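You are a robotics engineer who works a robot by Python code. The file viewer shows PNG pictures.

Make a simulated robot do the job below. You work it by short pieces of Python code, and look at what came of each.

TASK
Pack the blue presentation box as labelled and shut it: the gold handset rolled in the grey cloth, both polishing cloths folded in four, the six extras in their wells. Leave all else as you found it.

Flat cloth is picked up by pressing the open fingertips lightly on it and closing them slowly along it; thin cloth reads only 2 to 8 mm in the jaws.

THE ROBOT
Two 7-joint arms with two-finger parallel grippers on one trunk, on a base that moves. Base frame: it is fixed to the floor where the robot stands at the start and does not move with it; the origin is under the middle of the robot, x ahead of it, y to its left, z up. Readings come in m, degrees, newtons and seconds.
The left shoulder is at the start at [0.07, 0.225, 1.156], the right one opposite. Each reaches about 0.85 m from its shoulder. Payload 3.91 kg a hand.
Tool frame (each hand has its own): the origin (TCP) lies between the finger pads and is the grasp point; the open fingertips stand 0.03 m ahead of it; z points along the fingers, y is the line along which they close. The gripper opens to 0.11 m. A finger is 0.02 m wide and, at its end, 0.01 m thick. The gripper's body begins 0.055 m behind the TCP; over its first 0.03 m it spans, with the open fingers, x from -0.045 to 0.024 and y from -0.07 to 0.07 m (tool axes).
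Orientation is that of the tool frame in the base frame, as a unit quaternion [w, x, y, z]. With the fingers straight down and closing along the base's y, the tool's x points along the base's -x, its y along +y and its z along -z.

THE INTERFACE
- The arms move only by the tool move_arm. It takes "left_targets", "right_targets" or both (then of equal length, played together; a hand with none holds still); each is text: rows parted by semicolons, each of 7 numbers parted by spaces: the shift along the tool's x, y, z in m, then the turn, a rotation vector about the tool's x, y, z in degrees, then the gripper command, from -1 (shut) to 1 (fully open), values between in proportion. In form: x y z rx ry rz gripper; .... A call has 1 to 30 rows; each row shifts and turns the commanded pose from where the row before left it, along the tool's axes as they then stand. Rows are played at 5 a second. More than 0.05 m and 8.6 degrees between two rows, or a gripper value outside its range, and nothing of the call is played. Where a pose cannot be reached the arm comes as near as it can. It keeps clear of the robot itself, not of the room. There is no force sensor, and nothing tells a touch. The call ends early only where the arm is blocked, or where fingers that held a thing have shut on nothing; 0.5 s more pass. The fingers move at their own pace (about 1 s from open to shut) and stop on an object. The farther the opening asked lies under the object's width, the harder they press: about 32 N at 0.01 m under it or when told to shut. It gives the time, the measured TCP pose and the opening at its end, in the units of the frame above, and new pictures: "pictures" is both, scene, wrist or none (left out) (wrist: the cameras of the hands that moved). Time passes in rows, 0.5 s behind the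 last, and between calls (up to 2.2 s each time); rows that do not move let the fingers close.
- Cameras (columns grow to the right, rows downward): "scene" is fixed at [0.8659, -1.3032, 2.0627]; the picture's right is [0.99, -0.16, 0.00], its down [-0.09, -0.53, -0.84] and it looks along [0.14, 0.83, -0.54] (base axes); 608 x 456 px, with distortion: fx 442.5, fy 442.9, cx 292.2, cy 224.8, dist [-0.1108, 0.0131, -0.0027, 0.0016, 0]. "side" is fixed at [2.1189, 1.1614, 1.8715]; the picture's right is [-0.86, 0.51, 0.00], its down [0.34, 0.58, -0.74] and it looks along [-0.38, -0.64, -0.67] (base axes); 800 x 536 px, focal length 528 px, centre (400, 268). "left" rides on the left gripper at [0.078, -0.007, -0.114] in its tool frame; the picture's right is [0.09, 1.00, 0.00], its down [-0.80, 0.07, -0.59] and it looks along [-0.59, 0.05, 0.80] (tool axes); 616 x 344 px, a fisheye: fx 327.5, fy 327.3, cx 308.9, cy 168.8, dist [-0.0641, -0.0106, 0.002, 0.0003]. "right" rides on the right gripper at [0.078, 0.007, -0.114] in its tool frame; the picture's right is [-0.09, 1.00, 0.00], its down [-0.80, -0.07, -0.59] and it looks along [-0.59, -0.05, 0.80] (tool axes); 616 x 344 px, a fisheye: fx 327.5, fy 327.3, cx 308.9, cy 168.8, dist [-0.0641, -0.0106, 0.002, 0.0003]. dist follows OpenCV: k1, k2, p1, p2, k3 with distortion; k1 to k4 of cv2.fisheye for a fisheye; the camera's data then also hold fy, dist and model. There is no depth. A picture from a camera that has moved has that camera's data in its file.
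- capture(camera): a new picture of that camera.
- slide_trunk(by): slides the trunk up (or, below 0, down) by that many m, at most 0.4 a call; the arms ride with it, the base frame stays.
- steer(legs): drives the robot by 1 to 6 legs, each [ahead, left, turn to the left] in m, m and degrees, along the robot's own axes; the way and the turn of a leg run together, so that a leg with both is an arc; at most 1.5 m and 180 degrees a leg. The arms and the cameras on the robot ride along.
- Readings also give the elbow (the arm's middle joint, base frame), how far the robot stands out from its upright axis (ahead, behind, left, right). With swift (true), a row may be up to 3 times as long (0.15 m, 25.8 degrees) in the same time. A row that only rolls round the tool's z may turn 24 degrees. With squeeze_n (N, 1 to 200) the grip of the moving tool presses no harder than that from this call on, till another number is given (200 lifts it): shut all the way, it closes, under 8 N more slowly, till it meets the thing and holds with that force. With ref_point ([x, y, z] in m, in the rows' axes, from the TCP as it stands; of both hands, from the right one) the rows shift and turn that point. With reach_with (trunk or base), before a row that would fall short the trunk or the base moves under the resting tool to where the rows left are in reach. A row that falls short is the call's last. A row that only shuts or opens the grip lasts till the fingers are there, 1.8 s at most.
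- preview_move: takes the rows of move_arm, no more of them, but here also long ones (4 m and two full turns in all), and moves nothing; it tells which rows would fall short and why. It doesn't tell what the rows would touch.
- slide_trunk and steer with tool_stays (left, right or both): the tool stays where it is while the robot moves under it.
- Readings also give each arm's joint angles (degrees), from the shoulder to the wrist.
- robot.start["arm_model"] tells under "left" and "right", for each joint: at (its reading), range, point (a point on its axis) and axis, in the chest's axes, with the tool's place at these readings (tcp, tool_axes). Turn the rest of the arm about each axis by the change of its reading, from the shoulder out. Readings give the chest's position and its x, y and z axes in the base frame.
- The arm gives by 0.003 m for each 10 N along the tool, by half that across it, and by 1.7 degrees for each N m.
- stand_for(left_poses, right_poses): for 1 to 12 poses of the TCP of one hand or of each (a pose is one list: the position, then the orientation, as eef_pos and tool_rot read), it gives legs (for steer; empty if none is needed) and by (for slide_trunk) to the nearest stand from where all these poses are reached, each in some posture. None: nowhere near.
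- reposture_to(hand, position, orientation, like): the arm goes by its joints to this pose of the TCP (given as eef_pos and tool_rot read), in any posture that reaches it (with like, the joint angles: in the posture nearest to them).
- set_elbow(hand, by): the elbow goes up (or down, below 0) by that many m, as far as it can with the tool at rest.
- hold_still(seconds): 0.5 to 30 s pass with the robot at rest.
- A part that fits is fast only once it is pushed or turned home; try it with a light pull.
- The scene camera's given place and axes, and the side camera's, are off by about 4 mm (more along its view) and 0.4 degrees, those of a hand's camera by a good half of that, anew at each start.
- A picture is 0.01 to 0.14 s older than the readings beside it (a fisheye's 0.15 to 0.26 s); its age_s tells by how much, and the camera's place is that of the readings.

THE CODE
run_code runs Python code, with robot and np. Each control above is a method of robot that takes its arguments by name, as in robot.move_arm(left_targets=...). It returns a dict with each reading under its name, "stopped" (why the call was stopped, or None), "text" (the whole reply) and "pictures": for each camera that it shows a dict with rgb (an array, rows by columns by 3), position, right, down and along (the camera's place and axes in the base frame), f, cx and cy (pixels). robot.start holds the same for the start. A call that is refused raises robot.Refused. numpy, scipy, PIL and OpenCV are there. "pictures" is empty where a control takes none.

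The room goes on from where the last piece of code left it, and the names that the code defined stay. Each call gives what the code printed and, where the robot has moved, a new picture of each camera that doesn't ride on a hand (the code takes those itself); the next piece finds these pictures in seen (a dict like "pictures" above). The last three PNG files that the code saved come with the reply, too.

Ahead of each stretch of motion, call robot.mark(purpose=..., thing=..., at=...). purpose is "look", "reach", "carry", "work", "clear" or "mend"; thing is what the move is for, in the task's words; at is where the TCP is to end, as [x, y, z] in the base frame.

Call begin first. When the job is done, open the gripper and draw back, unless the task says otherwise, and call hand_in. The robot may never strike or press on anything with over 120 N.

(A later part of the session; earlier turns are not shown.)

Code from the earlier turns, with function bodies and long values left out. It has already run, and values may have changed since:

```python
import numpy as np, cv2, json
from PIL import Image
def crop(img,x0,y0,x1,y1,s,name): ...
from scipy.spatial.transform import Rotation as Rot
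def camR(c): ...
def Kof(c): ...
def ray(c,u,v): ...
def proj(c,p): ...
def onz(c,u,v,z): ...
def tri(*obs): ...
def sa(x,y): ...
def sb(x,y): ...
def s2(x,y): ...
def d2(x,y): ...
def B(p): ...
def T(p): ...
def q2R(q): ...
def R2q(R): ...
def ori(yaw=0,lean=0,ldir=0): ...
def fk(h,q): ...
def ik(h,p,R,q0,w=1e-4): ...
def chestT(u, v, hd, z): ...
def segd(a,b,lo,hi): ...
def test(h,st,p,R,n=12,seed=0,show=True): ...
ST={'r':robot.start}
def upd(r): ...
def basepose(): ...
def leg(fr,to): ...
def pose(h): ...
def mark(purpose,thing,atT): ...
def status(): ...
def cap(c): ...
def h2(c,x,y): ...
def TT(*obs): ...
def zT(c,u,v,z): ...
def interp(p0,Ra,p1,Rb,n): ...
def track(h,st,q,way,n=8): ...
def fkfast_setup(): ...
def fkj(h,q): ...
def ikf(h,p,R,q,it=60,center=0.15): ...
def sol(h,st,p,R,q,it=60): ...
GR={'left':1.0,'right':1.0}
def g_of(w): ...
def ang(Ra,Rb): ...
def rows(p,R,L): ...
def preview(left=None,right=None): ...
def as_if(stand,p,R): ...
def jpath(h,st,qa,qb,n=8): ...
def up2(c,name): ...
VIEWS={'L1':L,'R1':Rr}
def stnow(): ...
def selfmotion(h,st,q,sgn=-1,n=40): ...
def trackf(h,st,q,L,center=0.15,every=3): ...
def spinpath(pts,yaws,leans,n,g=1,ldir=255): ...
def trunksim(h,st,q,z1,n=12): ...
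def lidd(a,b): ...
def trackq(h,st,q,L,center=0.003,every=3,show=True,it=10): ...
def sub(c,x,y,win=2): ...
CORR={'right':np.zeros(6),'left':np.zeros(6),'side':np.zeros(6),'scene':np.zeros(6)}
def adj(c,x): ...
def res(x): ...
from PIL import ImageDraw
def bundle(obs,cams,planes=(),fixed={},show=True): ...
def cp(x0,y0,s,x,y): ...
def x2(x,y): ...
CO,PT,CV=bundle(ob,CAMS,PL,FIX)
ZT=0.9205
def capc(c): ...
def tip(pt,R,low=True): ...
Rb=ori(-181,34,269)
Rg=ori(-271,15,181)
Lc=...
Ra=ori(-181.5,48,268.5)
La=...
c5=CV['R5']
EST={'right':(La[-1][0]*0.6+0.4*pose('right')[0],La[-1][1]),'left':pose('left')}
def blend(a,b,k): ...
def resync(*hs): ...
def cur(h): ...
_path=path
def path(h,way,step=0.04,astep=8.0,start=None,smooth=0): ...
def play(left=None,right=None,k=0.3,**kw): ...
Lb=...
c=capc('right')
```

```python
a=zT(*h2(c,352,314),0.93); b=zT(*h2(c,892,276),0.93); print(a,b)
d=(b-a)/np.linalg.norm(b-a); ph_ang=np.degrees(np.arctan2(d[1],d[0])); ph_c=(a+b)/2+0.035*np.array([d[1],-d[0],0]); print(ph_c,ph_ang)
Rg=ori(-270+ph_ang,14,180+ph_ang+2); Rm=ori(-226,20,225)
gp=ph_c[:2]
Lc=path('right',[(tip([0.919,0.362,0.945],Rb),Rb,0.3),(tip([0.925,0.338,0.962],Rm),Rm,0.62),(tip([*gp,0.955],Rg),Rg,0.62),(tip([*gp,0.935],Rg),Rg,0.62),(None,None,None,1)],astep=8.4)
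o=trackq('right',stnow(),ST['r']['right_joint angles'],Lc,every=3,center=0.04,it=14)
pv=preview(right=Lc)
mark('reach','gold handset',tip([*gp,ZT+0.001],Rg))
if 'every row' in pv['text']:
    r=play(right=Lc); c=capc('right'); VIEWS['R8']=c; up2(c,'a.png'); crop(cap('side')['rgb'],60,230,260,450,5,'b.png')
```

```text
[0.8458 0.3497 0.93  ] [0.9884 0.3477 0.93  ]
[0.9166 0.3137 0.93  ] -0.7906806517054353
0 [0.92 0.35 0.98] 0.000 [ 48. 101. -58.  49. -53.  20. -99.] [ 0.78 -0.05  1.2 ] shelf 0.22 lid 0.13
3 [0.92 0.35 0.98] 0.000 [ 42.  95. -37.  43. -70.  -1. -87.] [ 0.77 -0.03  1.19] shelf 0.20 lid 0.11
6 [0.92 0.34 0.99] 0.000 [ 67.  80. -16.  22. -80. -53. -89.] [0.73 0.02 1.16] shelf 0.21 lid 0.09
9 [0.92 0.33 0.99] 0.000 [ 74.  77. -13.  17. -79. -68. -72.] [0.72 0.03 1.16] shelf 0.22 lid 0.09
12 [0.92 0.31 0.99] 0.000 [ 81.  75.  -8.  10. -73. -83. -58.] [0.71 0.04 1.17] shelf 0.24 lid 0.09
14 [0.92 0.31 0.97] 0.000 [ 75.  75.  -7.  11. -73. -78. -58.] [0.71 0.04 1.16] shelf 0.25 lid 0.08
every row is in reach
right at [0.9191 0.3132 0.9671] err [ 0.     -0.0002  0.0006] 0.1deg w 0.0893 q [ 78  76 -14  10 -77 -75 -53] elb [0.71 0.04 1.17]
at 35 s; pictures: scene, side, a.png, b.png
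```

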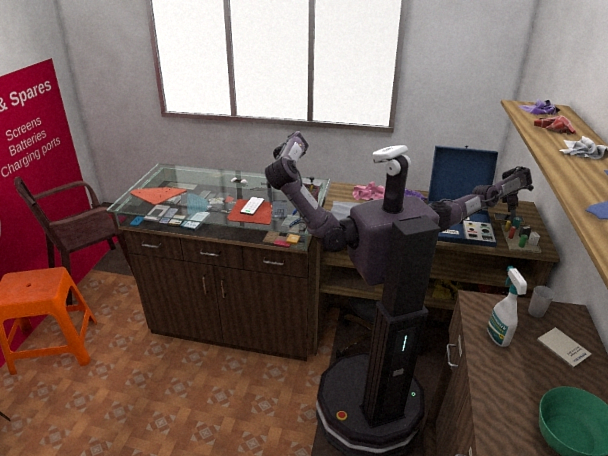

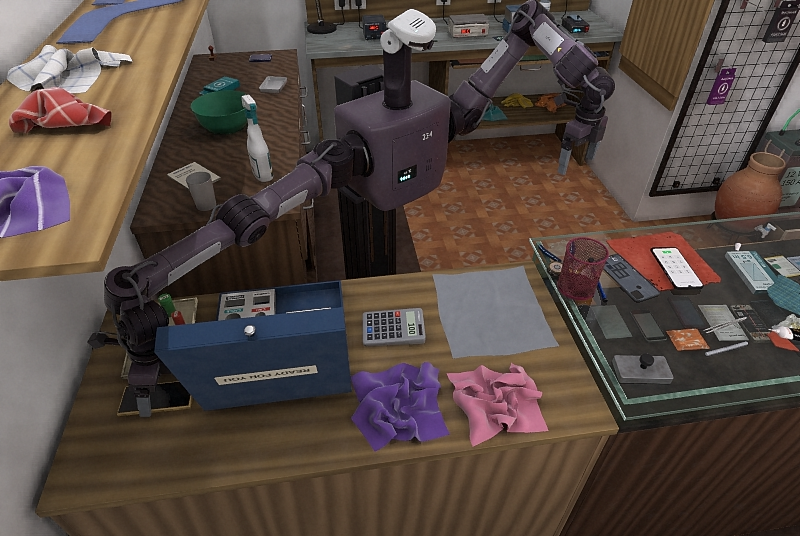

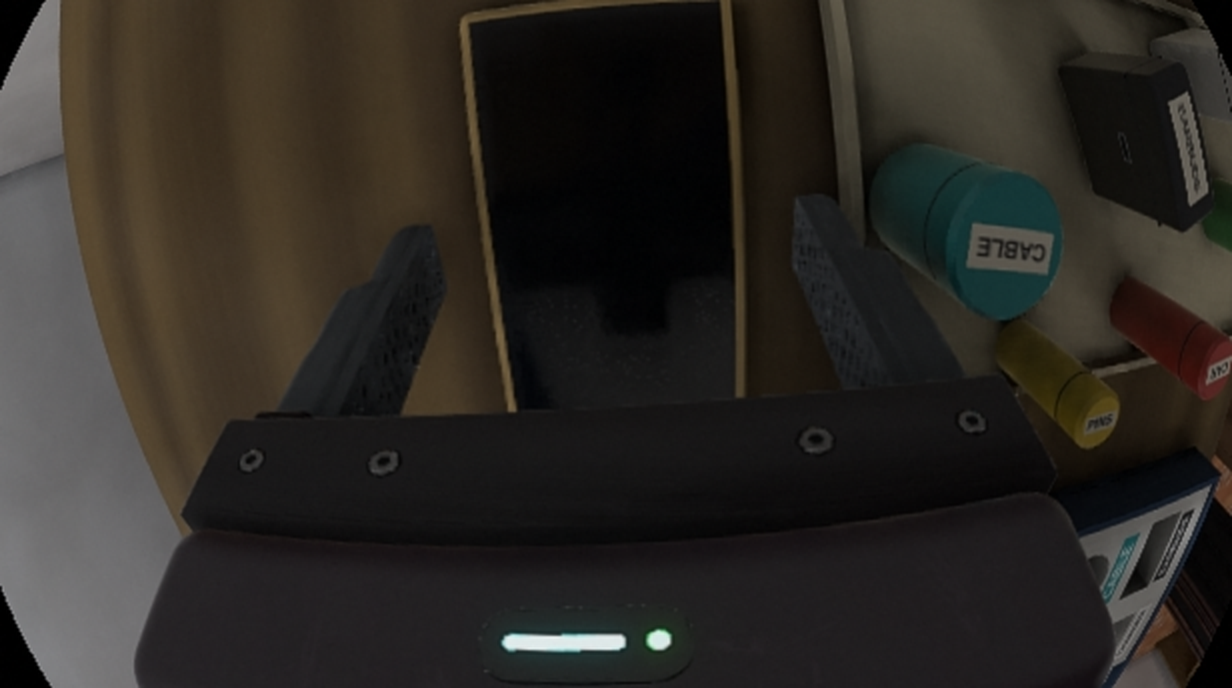

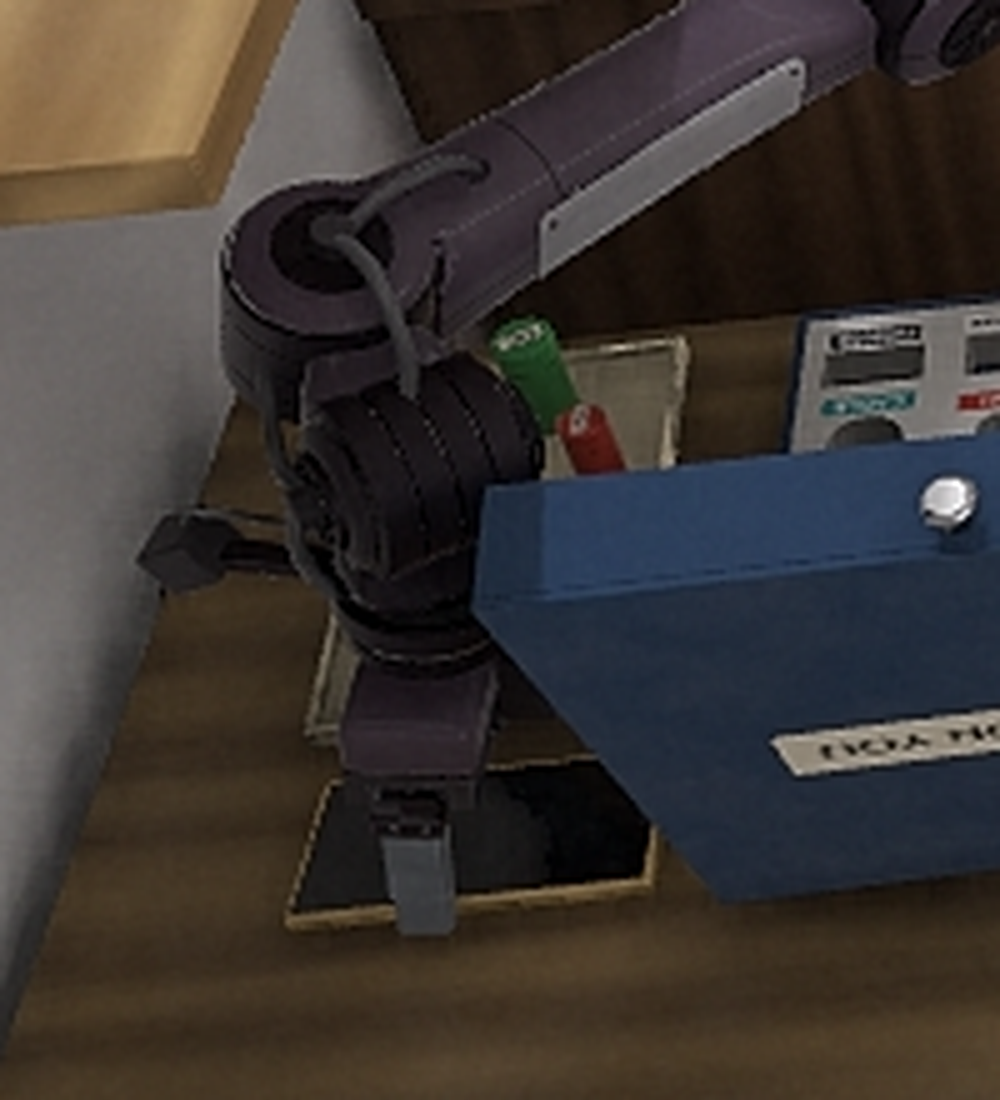

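```python
print([zT(*h2(c,*xy),0.93) for xy in[(463,18),(507,400),(732,5),(746,390)]])
Ld=path('right',[(tip([*gp,ZT+0.0007],Rg),Rg,0.62,2),(None,None,None,1),(None,None,-1,1),(None,None,None,1)])
r=play(right=Ld,squeeze_n=28)
c=capc('right'); up2(c,'a.png')
Rv=ori(-270,14,182)
W1=[(tip([*gp,0.97],Rg),Rg,-1),([0.90,0.27,1.03],ori(-270,20,215),-1),([0.78,0.22,1.04],ori(-270,18,210),-1),([0.6,0.2,1.03],Rv,-1)]
W2=[(tip([*gp,0.97],Rg),Rg,-1),([0.91,0.29,1.03],Rv,-1),([0.78,0.22,1.04],Rv,-1),([0.6,0.2,1.03],Rv,-1)]
W3=[(tip([*gp,0.96],Rg),Rg,-1),([0.92,0.30,1.0],ori(-245,25,225),-1),([0.86,0.22,1.04],ori(-245,25,225),-1),([0.6,0.2,1.03],Rv,-1)]
for W in(W1,W2,W3):
    Lx=path('right',W); preview(right=Lx); o=trackq('right',stnow(),ST['r']['right_joint angles'],Lx,every=2,center=0.04,it=14)
```

```text
[array([0.9881, 0.3477, 0.93  ]), array([0.8793, 0.3502, 0.93  ]), array([0.9843, 0.2793, 0.93  ]), array([0.8773, 0.2807, 0.93  ])]
right at [0.9197 0.3134 0.9524] err [ 0.0006 -0.     -0.0003] 0.2deg w 0.0694 q [ 75  76 -14  10 -77 -71 -53] elb [0.71 0.04 1.16]
right hand would fall short: row 6, 7, 8, 9, 10, 11, 12, 13 (row 6: joint 6 at its end (1 is at the shoulder); short by 0.033 m and 2.0 degrees; another posture of the arm reaches the last pose; with reach_with the robot looks for a place from which the rows are in reach)
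0 [0.92 0.31 0.98] 0.000 [ 81.  75. -12.   9. -73. -79. -58.] [0.71 0.04 1.17] shelf 0.24 lid 0.08
2 [0.91 0.29 1.02] 0.067 [ 70.  79.  -3.  23. -84. -74. -32.] [0.73 0.02 1.16] shelf 0.19 lid 0.11
4 [0.87 0.26 1.03] 0.000 [ 37. 111. -39.  72. -84.  -0.  -0.] [ 0.78 -0.07  1.25] shelf 0.14 lid 0.14
6 [0.81 0.23 1.04] 0.000 [ 33. 119. -39.  89. -82.   6.  14.] [ 0.77 -0.1   1.29] shelf 0.14 lid 0.17
8 [0.74 0.22 1.04] 0.000 [ 25. 123. -32. 100. -82.  12.  26.] [ 0.75 -0.09  1.31] shelf 0.12 lid 0.18
10 [0.67 0.21 1.03] 0.000 [ 11. 127. -19. 107. -80.  19.  39.] [ 0.73 -0.07  1.34] shelf 0.11 lid 0.18
12 [0.6  0.2  1.03] 0.000 [ -3. 131.  -6. 111. -78.  26.  51.] [ 0.69 -0.04  1.36] shelf 0.12 lid 0.17
right hand would fall short: row 4, 5, 6, 7, 8, 9, 10, 11, 12 (row 4: joint 6 at its end (1 is at the shoulder); short by 0.026 m and 2.0 degrees; another posture of the arm reaches the last pose; with reach_with the robot looks for a place from which the rows are in reach)
0 [0.92 0.31 0.98] 0.000 [ 81.  75. -12.   9. -73. -79. -58.] [0.71 0.04 1.17] shelf 0.24 lid 0.08
2 [0.91 0.29 1.03] 0.025 [ 93.  75.  -7.   9. -84. -95. -45.] [0.72 0.03 1.19] shelf 0.21 lid 0.10
4 [0.84 0.26 1.04] 0.281 [ 160.   74.  -23.    2.  -84. -115.   -9.] [ 0.75 -0.02  1.26] shelf 0.10 lid 0.25
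6 [0.78 0.22 1.04] 0.485 [ 170.   62.  -25.    2.  -84. -115.   36.] [ 0.73 -0.04  1.31] shelf 0.00 lid 0.33
8 [0.71 0.21 1.04] 0.516 [ 170.   69.  -11.    2.  -84. -115.   41.] [ 0.75 -0.04  1.28] shelf 0.05 lid 0.31
10 [0.64 0.2  1.03] 0.568 [ 170.   81.   15.    2.  -84. -115.   38.] [ 0.77 -0.04  1.21] shelf 0.17 lid 0.30
11 [0.6  0.2  1.03] 0.670 [ 170.   88.   55.    2.  -84. -115.   26.] [ 0.77 -0.04  1.16] shelf 0.25 lid 0.33
right hand would fall short: row 9, 10, 11, 12, 13, 14, 15 (row 9: joint 6 at its end (1 is at the shoulder); short by 0.036 m and 5.0 degrees; another posture of the arm reaches the last pose; with reach_with the robot looks for a place from which the rows are in reach)
0 [0.92 0.31 0.99] 0.000 [ 84.  75. -11.   9. -73. -82. -59.] [0.71 0.04 1.18] shelf 0.23 lid 0.09
2 [0.92 0.31 1.  ] 0.031 [ 58.  83. -14.  30. -84. -52. -45.] [0.74 0.01 1.16] shelf 0.20 lid 0.10
4 [0.92 0.3  1.  ] 0.000 [ 38. 105. -44.  60. -72.  -2. -34.] [ 0.77 -0.06  1.23] shelf 0.18 lid 0.12
6 [0.88 0.25 1.03] 0.000 [ 45. 119. -54.  83. -71.   2. -21.] [ 0.78 -0.12  1.27] shelf 0.16 lid 0.17
8 [0.82 0.22 1.04] 0.000 [ 44. 124. -49.  97. -76.   3.  -6.] [ 0.78 -0.13  1.29] shelf 0.14 lid 0.19
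10 [0.75 0.21 1.04] 0.000 [ 31. 123. -36. 104. -82.   7.  13.] [ 0.76 -0.11  1.3 ] shelf 0.12 lid 0.19
12 [0.67 0.21 1.03] 0.000 [ 13. 125. -20. 109. -81.  16.  33.] [ 0.73 -0.07  1.33] shelf 0.11 lid 0.18
14 [0.6  0.2  1.03] 0.000 [ -3. 130.  -5. 110. -79.  26.  50.] [ 0.69 -0.04  1.36] shelf 0.12 lid 0.17
at 38 s; pictures: scene, side, a.png
```

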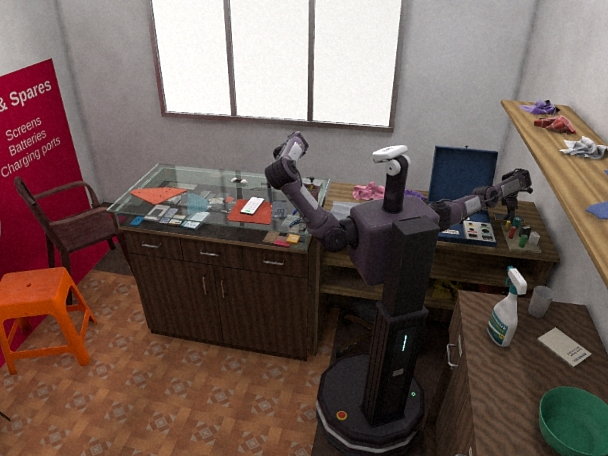

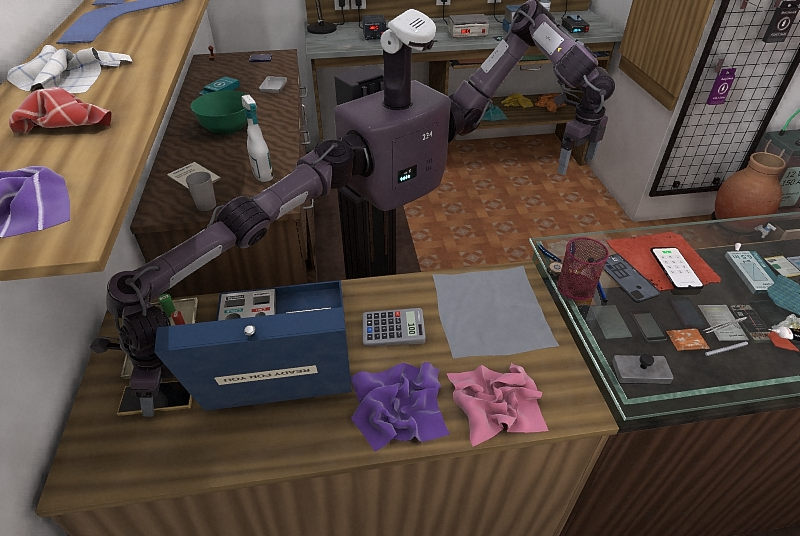

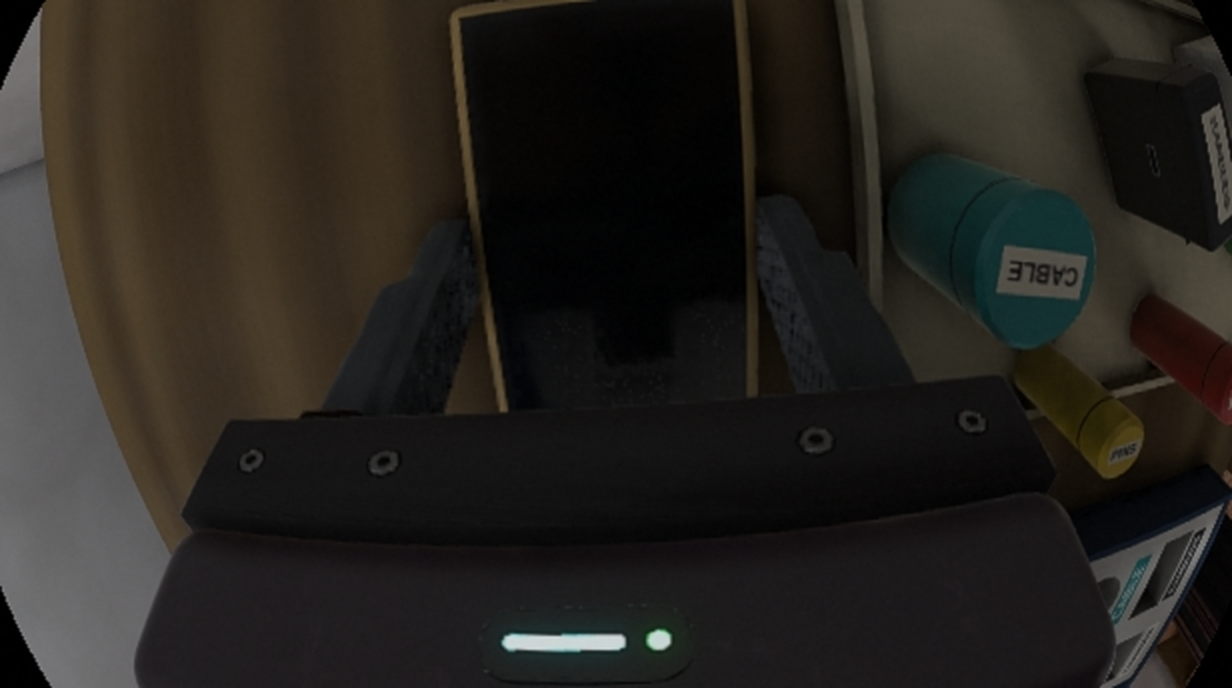

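```python
qr=ST['r']['right_joint angles']
for W in ([(tip([*gp,0.96],Rg),Rg,-1),([0.93,0.32,1.0],ori(-255,32,232),-1)],):
    Lx=path('right',W); preview(right=Lx); o=trackq('right',stnow(),qr,Lx,every=2,center=0.0,it=14)
    selfmotion('right',stnow(),o[-1][0],sgn=1,n=30)
import itertools
for lean,ld,z in itertools.product((30,45),(215,240,265),(1.0,1.04)):
    Rl=ori(-260,lean,ld)
    W=[(tip([*gp,0.955],Rg),Rg,-1),([0.93,0.325,z],Rl,-1),([0.88,0.25,z+0.03],Rl,-1),([0.76,0.22,1.04],ori(-270,25,210),-1),([0.6,0.2,1.03],Rv,-1)]
    print(lean,ld,z,end=' '); preview(right=path('right',W))
```

```text
every row is in reach
0 [0.92 0.31 0.99] 0.000 [ 84.  75. -12.   9. -73. -82. -59.] [0.71 0.04 1.18] shelf 0.23 lid 0.09
2 [0.92 0.32 1.  ] 0.010 [ 51.  86. -17.  35. -84. -40. -38.] [0.75 0.   1.16] shelf 0.19 lid 0.10
4 [0.93 0.32 1.  ] 0.000 [ 41. 108. -52.  64. -60.  -1. -20.] [ 0.78 -0.07  1.23] shelf 0.19 lid 0.12
[ 37. 109. -51.  64. -58.   1. -18.] [ 0.78 -0.07  1.24] 0.0000
[ 27. 112. -49.  66. -52.   7. -12.] [ 0.77 -0.06  1.26] 0.0000
[ 17. 116. -49.  68. -46.  12.  -6.] [ 0.76 -0.06  1.28] 0.0000
[  9. 120. -51.  70. -38.  16.   1.] [ 0.74 -0.05  1.3 ] 0.0000
[  1. 124. -53.  71. -29.  20.   9.] [ 0.73 -0.04  1.32] 0.0000
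[ -6. 127. -55.  73. -20.  22.  17.] [ 0.71 -0.03  1.33] 0.0000
[-13. 130. -58.  73. -10.  24.  25.] [ 0.69 -0.01  1.34] 0.0000
[-20. 133. -61.  74.  -1.  24.  33.] [0.67 0.   1.34] 0.0000
[-26. 135. -65.  73.   9.  24.  41.] [0.65 0.02 1.34] 0.0000
[-33. 137. -68.  73.  19.  23.  49.] [0.63 0.03 1.34] 0.0000
30 215 1.0 right hand would fall short: row 9, 10, 11, 12, 13, 14, 15, 16 (row 9: joint 6 at its end (1 is at the shoulder); short by 0.008 m and 1.0 degrees; another posture of the arm reaches the last pose; with reach_with the robot looks for a place from which the rows are in reach)
30 215 1.04 right hand would fall short: row 9, 10, 11, 12, 13, 14, 15, 16 (row 9: joint 6 at its end (1 is at the shoulder); short by 0.029 m and 3.0 degrees; another posture of the arm reaches the last pose; with reach_with the robot looks for a place from which the rows are in reach)
30 240 1.0 right hand would fall short: row 11, 12, 13, 14, 15, 16, 17 (row 11: joint 6 at its end (1 is at the shoulder); short by 0.03 m and 4.0 degrees; another posture of the arm reaches the last pose; with reach_with the robot looks for a place from which the rows are in reach)
30 240 1.04 right hand would fall short: row 10, 11, 12, 13, 14, 15, 16, 17 (row 10: joint 6 at its end (1 is at the shoulder); short by 0.021 m and 3.0 degrees; another posture of the arm reaches the last pose; with reach_with the robot looks for a place from which the rows are in reach)
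30 265 1.0 right hand would fall short: row 11, 12, 13, 14, 15, 16, 17, 18 (row 11: joint 6 at its end (1 is at the shoulder); short by 0.015 m and 3.0 degrees; another posture of the arm reaches the last pose; with reach_with the robot looks for a place from which the rows are in reach)
30 265 1.04 right hand would fall short: row 9, 10, 11, 12, 13, 14, 15, 16, 17, 18 (row 9: joint 6 at its end (1 is at the shoulder); short by 0.008 m and 0.0 degrees; another posture of the arm reaches the last pose; with reach_with the robot looks for a place from which the rows are in reach)
45 215 1.0 right hand would fall short: row 12, 13, 14, 15, 16, 17, 18 (row 12: joint 6 at its end (1 is at the shoulder); short by 0.01 m and 2.0 degrees; another posture of the arm reaches the last pose; with reach_with the robot looks for a place from which the rows are in reach)
45 215 1.04 right hand would fall short: row 12, 13, 14, 15, 16, 17, 18 (row 12: joint 6 at its end (1 is at the shoulder); short by 0.018 m and 3.0 degrees; another posture of the arm reaches the last pose; with reach_with the robot looks for a place from which the rows are in reach)
45 240 1.0 right hand would fall short: row 12, 13, 14, 15, 16, 17, 18 (row 12: joint 6 at its end (1 is at the shoulder); short by 0.004 m and 1.0 degrees; another posture of the arm reaches the last pose; with reach_with the robot looks for a place from which the rows are in reach)
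45 240 1.04 right hand would fall short: row 12, 13, 14, 15, 16, 17, 18 (row 12: joint 6 at its end (1 is at the shoulder); short by 0.01 m and 2.0 degrees; another posture of the arm reaches the last pose; with reach_with the robot looks for a place from which the rows are in reach)
45 265 1.0 right hand would fall short: row 14, 15, 16, 17, 18, 19, 20 (row 14: joint 6 at its end (1 is at the shoulder); short by 0.014 m and 4.0 degrees; another posture of the arm reaches the last pose; with reach_with the robot looks for a place from which the rows are in reach)
45 265 1.04 right hand would fall short: row 14, 15, 16, 17, 18, 19, 20 (row 14: joint 6 at its end (1 is at the shoulder); short by 0.025 m and 7.0 degrees; another posture of the arm reaches the last pose; with reach_with the robot looks for a place from which the rows are in reach)
at 38 s; pictures: scene, side
```

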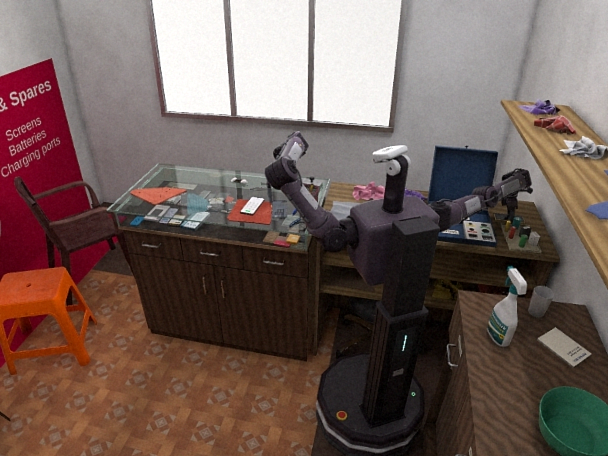

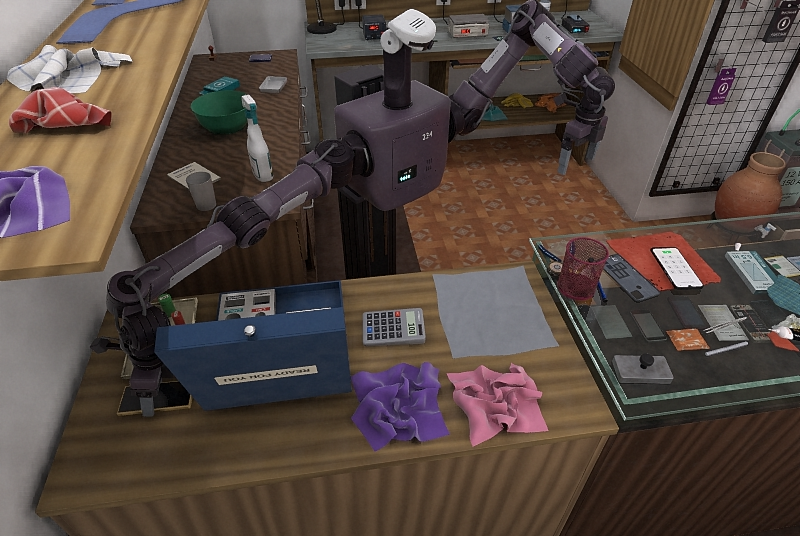

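```python
mark('carry','gold handset',[0.15,0.13,0.953])
Lx=path('right',[(tip([*gp,0.93],Rg),Rg,-1,1),(tip([*gp,0.955],Rg),Rg,-1),([0.925,0.315,1.01],ori(-265,28,222),-1)])
r=play(right=Lx)
c=capc('right'); up2(c,'a.png')
selfmotion('right',stnow(),ST['r']['right_joint angles'],sgn=1,n=45)
```

```text
right at [0.9244 0.3147 1.0102] err [-0.0006 -0.0003  0.0002] 0.3deg w 0.0694 q [ 26  56  67  61 -68 -96 -76] elb [0.69 0.02 1.03]
[ 26.  57.  66.  59. -72. -96. -73.] [0.7  0.02 1.04] 0.0000
[ 26.  61.  65.  55. -81. -94. -63.] [0.71 0.01 1.05] 0.0000
[ 25.  63.  63.  52. -84. -91. -58.] [0.71 0.01 1.06] 0.0033
at 42 s; pictures: scene, side, a.png
```

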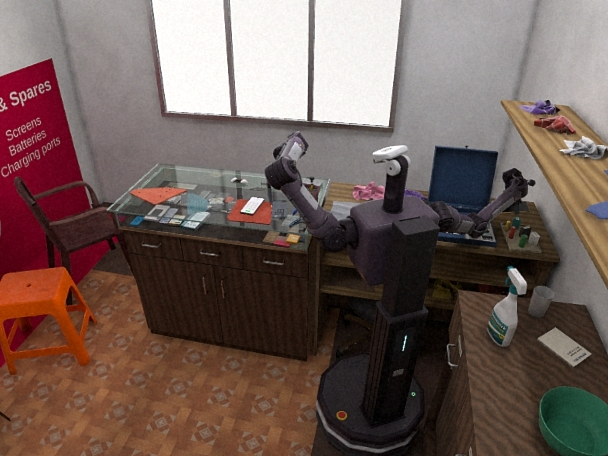

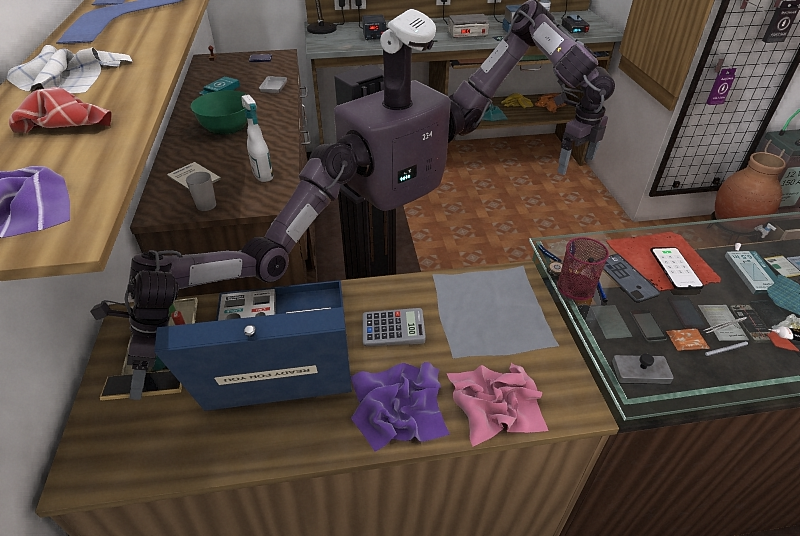

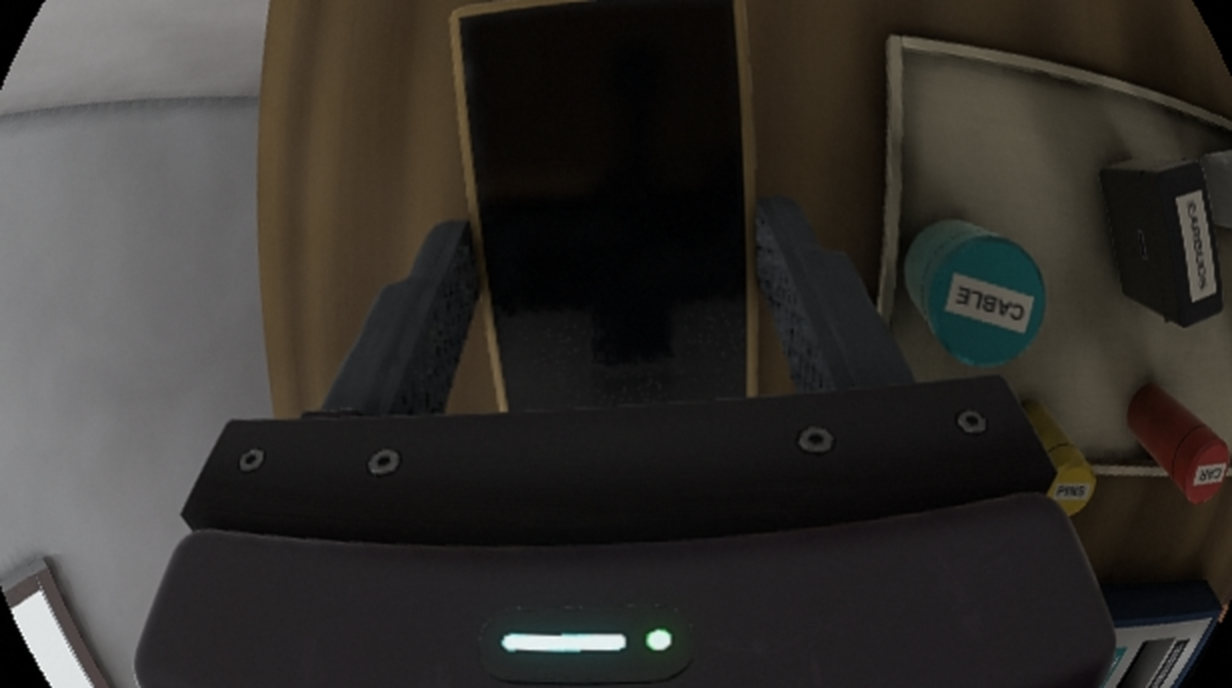

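```python
def topview(c,u0,u1,v0,v1,z=ZT,s=2000,name=None,grid=0.05,marks=()):
    W,H=int((u1-u0)*s),int((v1-v0)*s); uu,vv=np.meshgrid(u0+(np.arange(W)+.5)/s,v1-(np.arange(H)+.5)/s)
    px=proj(c,B(np.c_[uu.ravel(),vv.ravel(),np.full(uu.size,z)])).reshape(H,W,2).astype(np.float32)
    im=cv2.remap(c['rgb'],px[...,0],px[...,1],cv2.INTER_CUBIC)
    if name:
        I=Image.fromarray(im); d=ImageDraw.Draw(I,'RGBA')
        if grid:
            for u in np.arange(np.ceil(u0/grid-1e-6)*grid,u1,grid): d.line([((u-u0)*s,0),((u-u0)*s,H)],fill=(255,255,0,60)); d.text(((u-u0)*s+2,2),'%.2f'%u,fill='yellow')
            for v in np.arange(np.ceil(v0/grid-1e-6)*grid,v1,grid): d.line([(0,(v1-v)*s),(W,(v1-v)*s)],fill=(255,255,0,60)); d.text((2,(v1-v)*s+2),'%.2f'%v,fill='yellow')
        for m in marks: x,y=(m[0]-u0)*s,(v1-m[1])*s; d.ellipse([x-4,y-4,x+4,y+4],outline='red')
        I.save(name)
    return im
def sidec(n=3):
    cs=[cap('side') for _ in range(n)]; c=adj(cs[0],CORR['side']); c['rgb']=np.mean([x['rgb'] for x in cs],0).round().astype(np.uint8); return c
Dc=sidec()
topview(Dc,-0.15,0.6,-0.08,0.56,name='a.png')
for xy in [(566,250),(608,254),(587,238),(587,266)]: print('cup rim',zT(Dc,*xy,1.064))
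for xy in [(559,285),(597,288),(578,300)]: print('cup foot',zT(Dc,*xy,0.94))
s=stnow()
q=trunksim('right',s,ST['r']['right_joint angles'],1.40)
ql=trunksim('left',s,ST['r']['left_joint angles'],1.40)
Rp=ori(-270,14,182)
Lr=path('right',[([0.80,0.24,1.03],ori(-270,22,205),-1),([0.5,0.2,1.02],Rp,-1),([0.15,0.13,1.0],Rp,-1),([0.15,0.13,0.955],Rp,-1)])
o=trackq('right',(*s[:3],1.40),q,Lr,every=3,center=0.04,it=14)
```

```text
cup rim [-0.0211  0.1291  1.064 ]
cup rim [-0.1133  0.1566  1.064 ]
cup rim [-0.0883  0.0929  1.064 ]
cup rim [-0.0477  0.1899  1.064 ]
cup foot [-0.0329  0.1214  0.94  ]
cup foot [-0.1239  0.1451  0.94  ]
cup foot [-0.0602  0.1788  0.94  ]
  trunk 1.24 0.000 [  9.  53.  67.  62. -63. -82. -74.] [ 0.71 -0.02  1.08]
  trunk 1.32 0.000 [ -2.  50.  62.  60. -52. -68. -75.] [ 0.71 -0.05  1.14]
  trunk 1.40 0.000 [ -6.  48.  53.  53. -40. -57. -78.] [ 0.71 -0.07  1.21]
  trunk 1.24 0.000 [-19. 138.  30. 110. -75.  42. 137.] [-0.1  -0.42  1.45]
  trunk 1.32 0.000 [-27. 133.  29. 114. -67.  32. 142.] [-0.12 -0.41  1.5 ]
  trunk 1.40 0.000 [-38. 132.  27. 115. -59.  21. 145.] [-0.14 -0.39  1.56]
0 [0.89 0.3  1.02] 0.000 [ -6.  44.  54.  62. -44. -64. -73.] [ 0.7  -0.08  1.2 ] shelf 0.22 lid 0.11
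3 [0.8  0.24 1.03] 0.000 [ -0.  26.  61.  86. -57. -90. -64.] [ 0.63 -0.1   1.14] shelf 0.22 lid 0.15
6 [0.69 0.22 1.03] 0.000 [   4.   12.   54.   98.  -53. -103.  -63.] [ 0.56 -0.11  1.11] shelf 0.26 lid 0.16
9 [0.57 0.21 1.02] 0.000 [   5.    4.   41.  104.  -45. -111.  -58.] [ 0.52 -0.13  1.1 ] shelf 0.28 lid 0.17
12 [0.46 0.19 1.02] 0.002 [   4.    1.   23.  105.  -36. -115.  -50.] [ 0.5  -0.13  1.1 ] shelf 0.28 lid 0.20
15 [0.34 0.17 1.01] 0.006 [   7.    2.    2.  100.  -25. -115.  -40.] [ 0.49 -0.12  1.11] shelf 0.28 lid 0.28
18 [0.23 0.15 1.  ] 0.000 [  17.   -1.  -15.   88.  -17. -115.  -31.] [ 0.44 -0.09  1.12] shelf 0.28 lid 0.38
21 [0.15 0.13 0.98] 0.000 [  25.   -6.  -23.   72.  -12. -108.  -26.] [ 0.4  -0.07  1.14] shelf 0.28 lid 0.42
22 [0.15 0.13 0.96] 0.000 [  25.   -5.  -24.   68.  -11. -105.  -25.] [ 0.4  -0.07  1.14] shelf 0.28 lid 0.41
at 42 s; pictures: a.png
```

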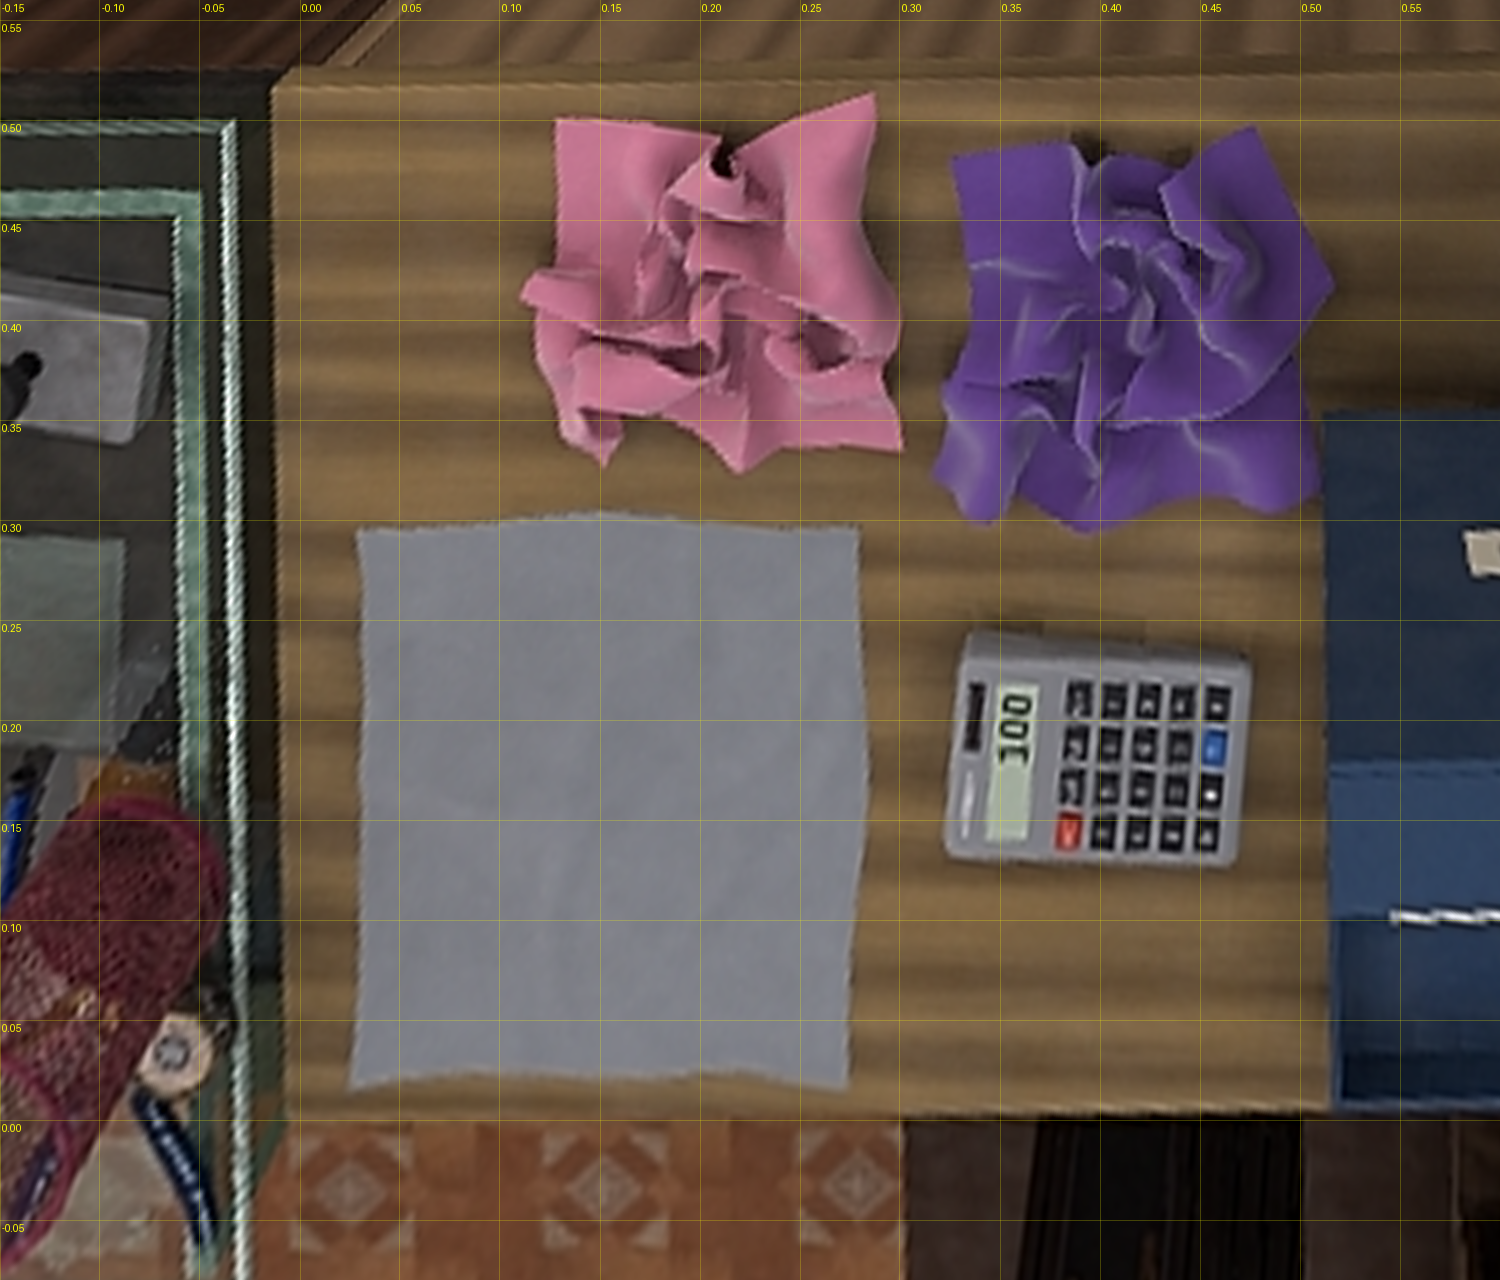

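```python
r=upd(robot.slide_trunk(by=0.25,tool_stays='both')); status(); resync('left'); EST['right']=blend(EST['right'],pose('right'),0.5)
Rp=ori(-270,14,182)
Lr=path('right',[([0.86,0.255,1.03],ori(-268,28,222),-1),([0.76,0.22,1.03],ori(-270,26,225),-1),([0.5,0.19,1.02],ori(-270,22,230),-1),([0.22,0.145,1.0],ori(-270,16,200),-1),([0.155,0.135,0.975],Rp,-1)],step=0.045,smooth=1)
preview(right=Lr); o=trackq('right',stnow(),ST['r']['right_joint angles'],Lr,every=3,center=0.04,it=14)
```

```text
t 45.7 base [  0.344  -0.348 120.   ] chest z 1.4144
left [-0.1327 -0.1192  1.1633] z [-0.001 -0.002 -1.   ] x [ 0.51 -0.86  0.  ] w 0.11 q [-40.1, 132.4, 26.7, 114.8, -57.4, 19.5, 145.0] elb [-0.15 -0.38  1.56]
right [0.9246 0.3143 1.0085] z [ 0.348  0.312 -0.884] x [0.93 0.02 0.37] w 0.0694 q [-5.2, 48.0, 51.3, 50.9, -37.2, -54.7, -80.2] elb [ 0.71 -0.06  1.22]
every row is in reach
0 [0.9  0.29 1.02] 0.000 [ -8.  43.  54.  61. -40. -59. -76.] [ 0.7  -0.08  1.21] shelf 0.21 lid 0.12
3 [0.83 0.24 1.03] 0.000 [-11.  27.  60.  86. -49. -72. -66.] [ 0.66 -0.14  1.16] shelf 0.22 lid 0.17
6 [0.72 0.22 1.03] 0.000 [-10.  13.  55. 104. -51. -82. -60.] [ 0.6  -0.17  1.13] shelf 0.24 lid 0.20
9 [0.59 0.2  1.02] 0.000 [-12.   9.  37. 113. -44. -90. -49.] [ 0.58 -0.19  1.12] shelf 0.28 lid 0.21
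12 [0.46 0.18 1.02] 0.000 [ -9.  11.  14. 113. -37. -99. -35.] [ 0.57 -0.17  1.12] shelf 0.28 lid 0.24
15 [0.34 0.16 1.01] 0.000 [   3.    9.   -5.  103.  -31. -108.  -26.] [ 0.53 -0.12  1.12] shelf 0.28 lid 0.31
18 [0.22 0.15 1.  ] 0.000 [  17.    1.  -18.   86.  -23. -110.  -21.] [ 0.45 -0.09  1.13] shelf 0.28 lid 0.38
20 [0.16 0.14 0.98] 0.000 [  25.   -6.  -21.   69.  -19. -106.  -20.] [ 0.4  -0.07  1.15] shelf 0.28 lid 0.41
at 46 s; pictures: scene, side
```

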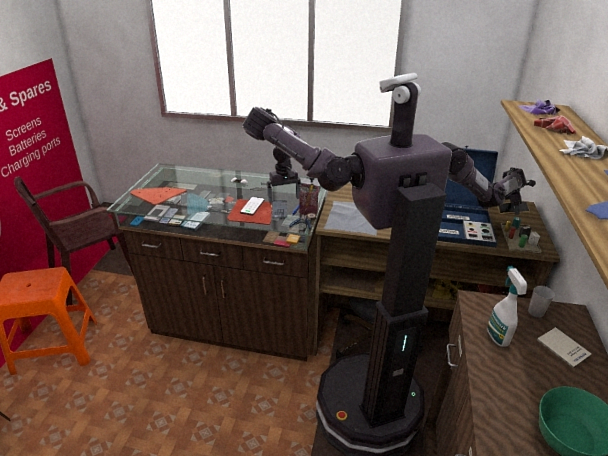

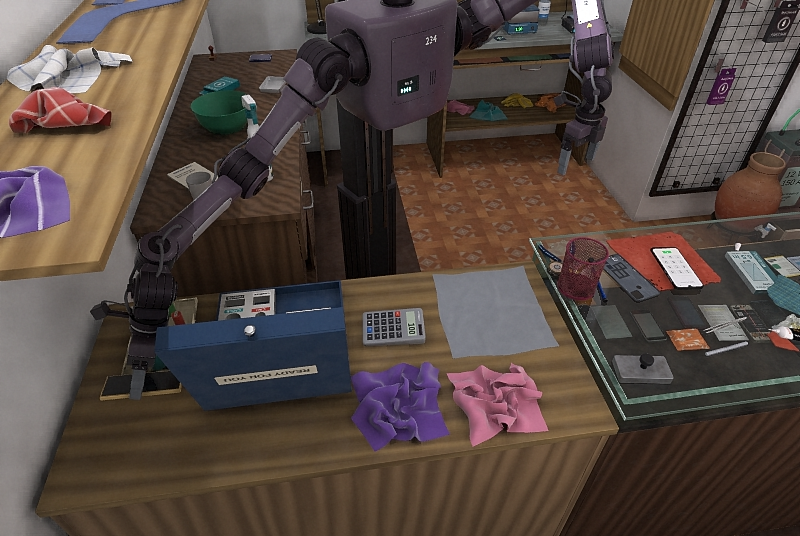

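```python
Rp=ori(-270,14,182)@np.eye(3)
Rp=Rot.from_euler('z',-ph_ang,degrees=True).as_matrix()@Rg
pp=[0.153,0.137]
mark('carry','gold handset',tip([*pp,ZT+0.004],Rp))
Lr=path('right',[([0.905,0.30,1.04],ori(-266,28,222),-1),([0.86,0.255,1.045],ori(-268,28,222),-1),([0.76,0.22,1.04],ori(-270,26,225),-1),([0.5,0.19,1.02],ori(-270,22,230),-1),([0.22,0.145,1.0],ori(-270,16,200),-1),(tip([*pp,0.945],Rp),Rp,-1)],step=0.047,smooth=1)
Lr+=path('right',[(tip([*pp,ZT+0.009],Rp),Rp,-1,1),(tip([*pp,ZT+0.004],Rp),Rp,-1,1),(None,None,None,1)],start=Lr[-1])
pv=preview(right=Lr)
if 'every row' in pv['text']:
    r=play(right=Lr); c=capc('right'); up2(c,'a.png'); topview(sidec(),-0.1,0.5,-0.08,0.4,name='b.png')
```

```text
every row is in reach
right at [0.1516 0.1354 0.9597] err [-0.0038 -0.0013  0.0037] 0.8deg w 0.0694 q [  24   -3  -30   70    8 -103  -39] elb [ 0.41 -0.06  1.15]
at 52 s; pictures: scene, side, a.png, b.png
```

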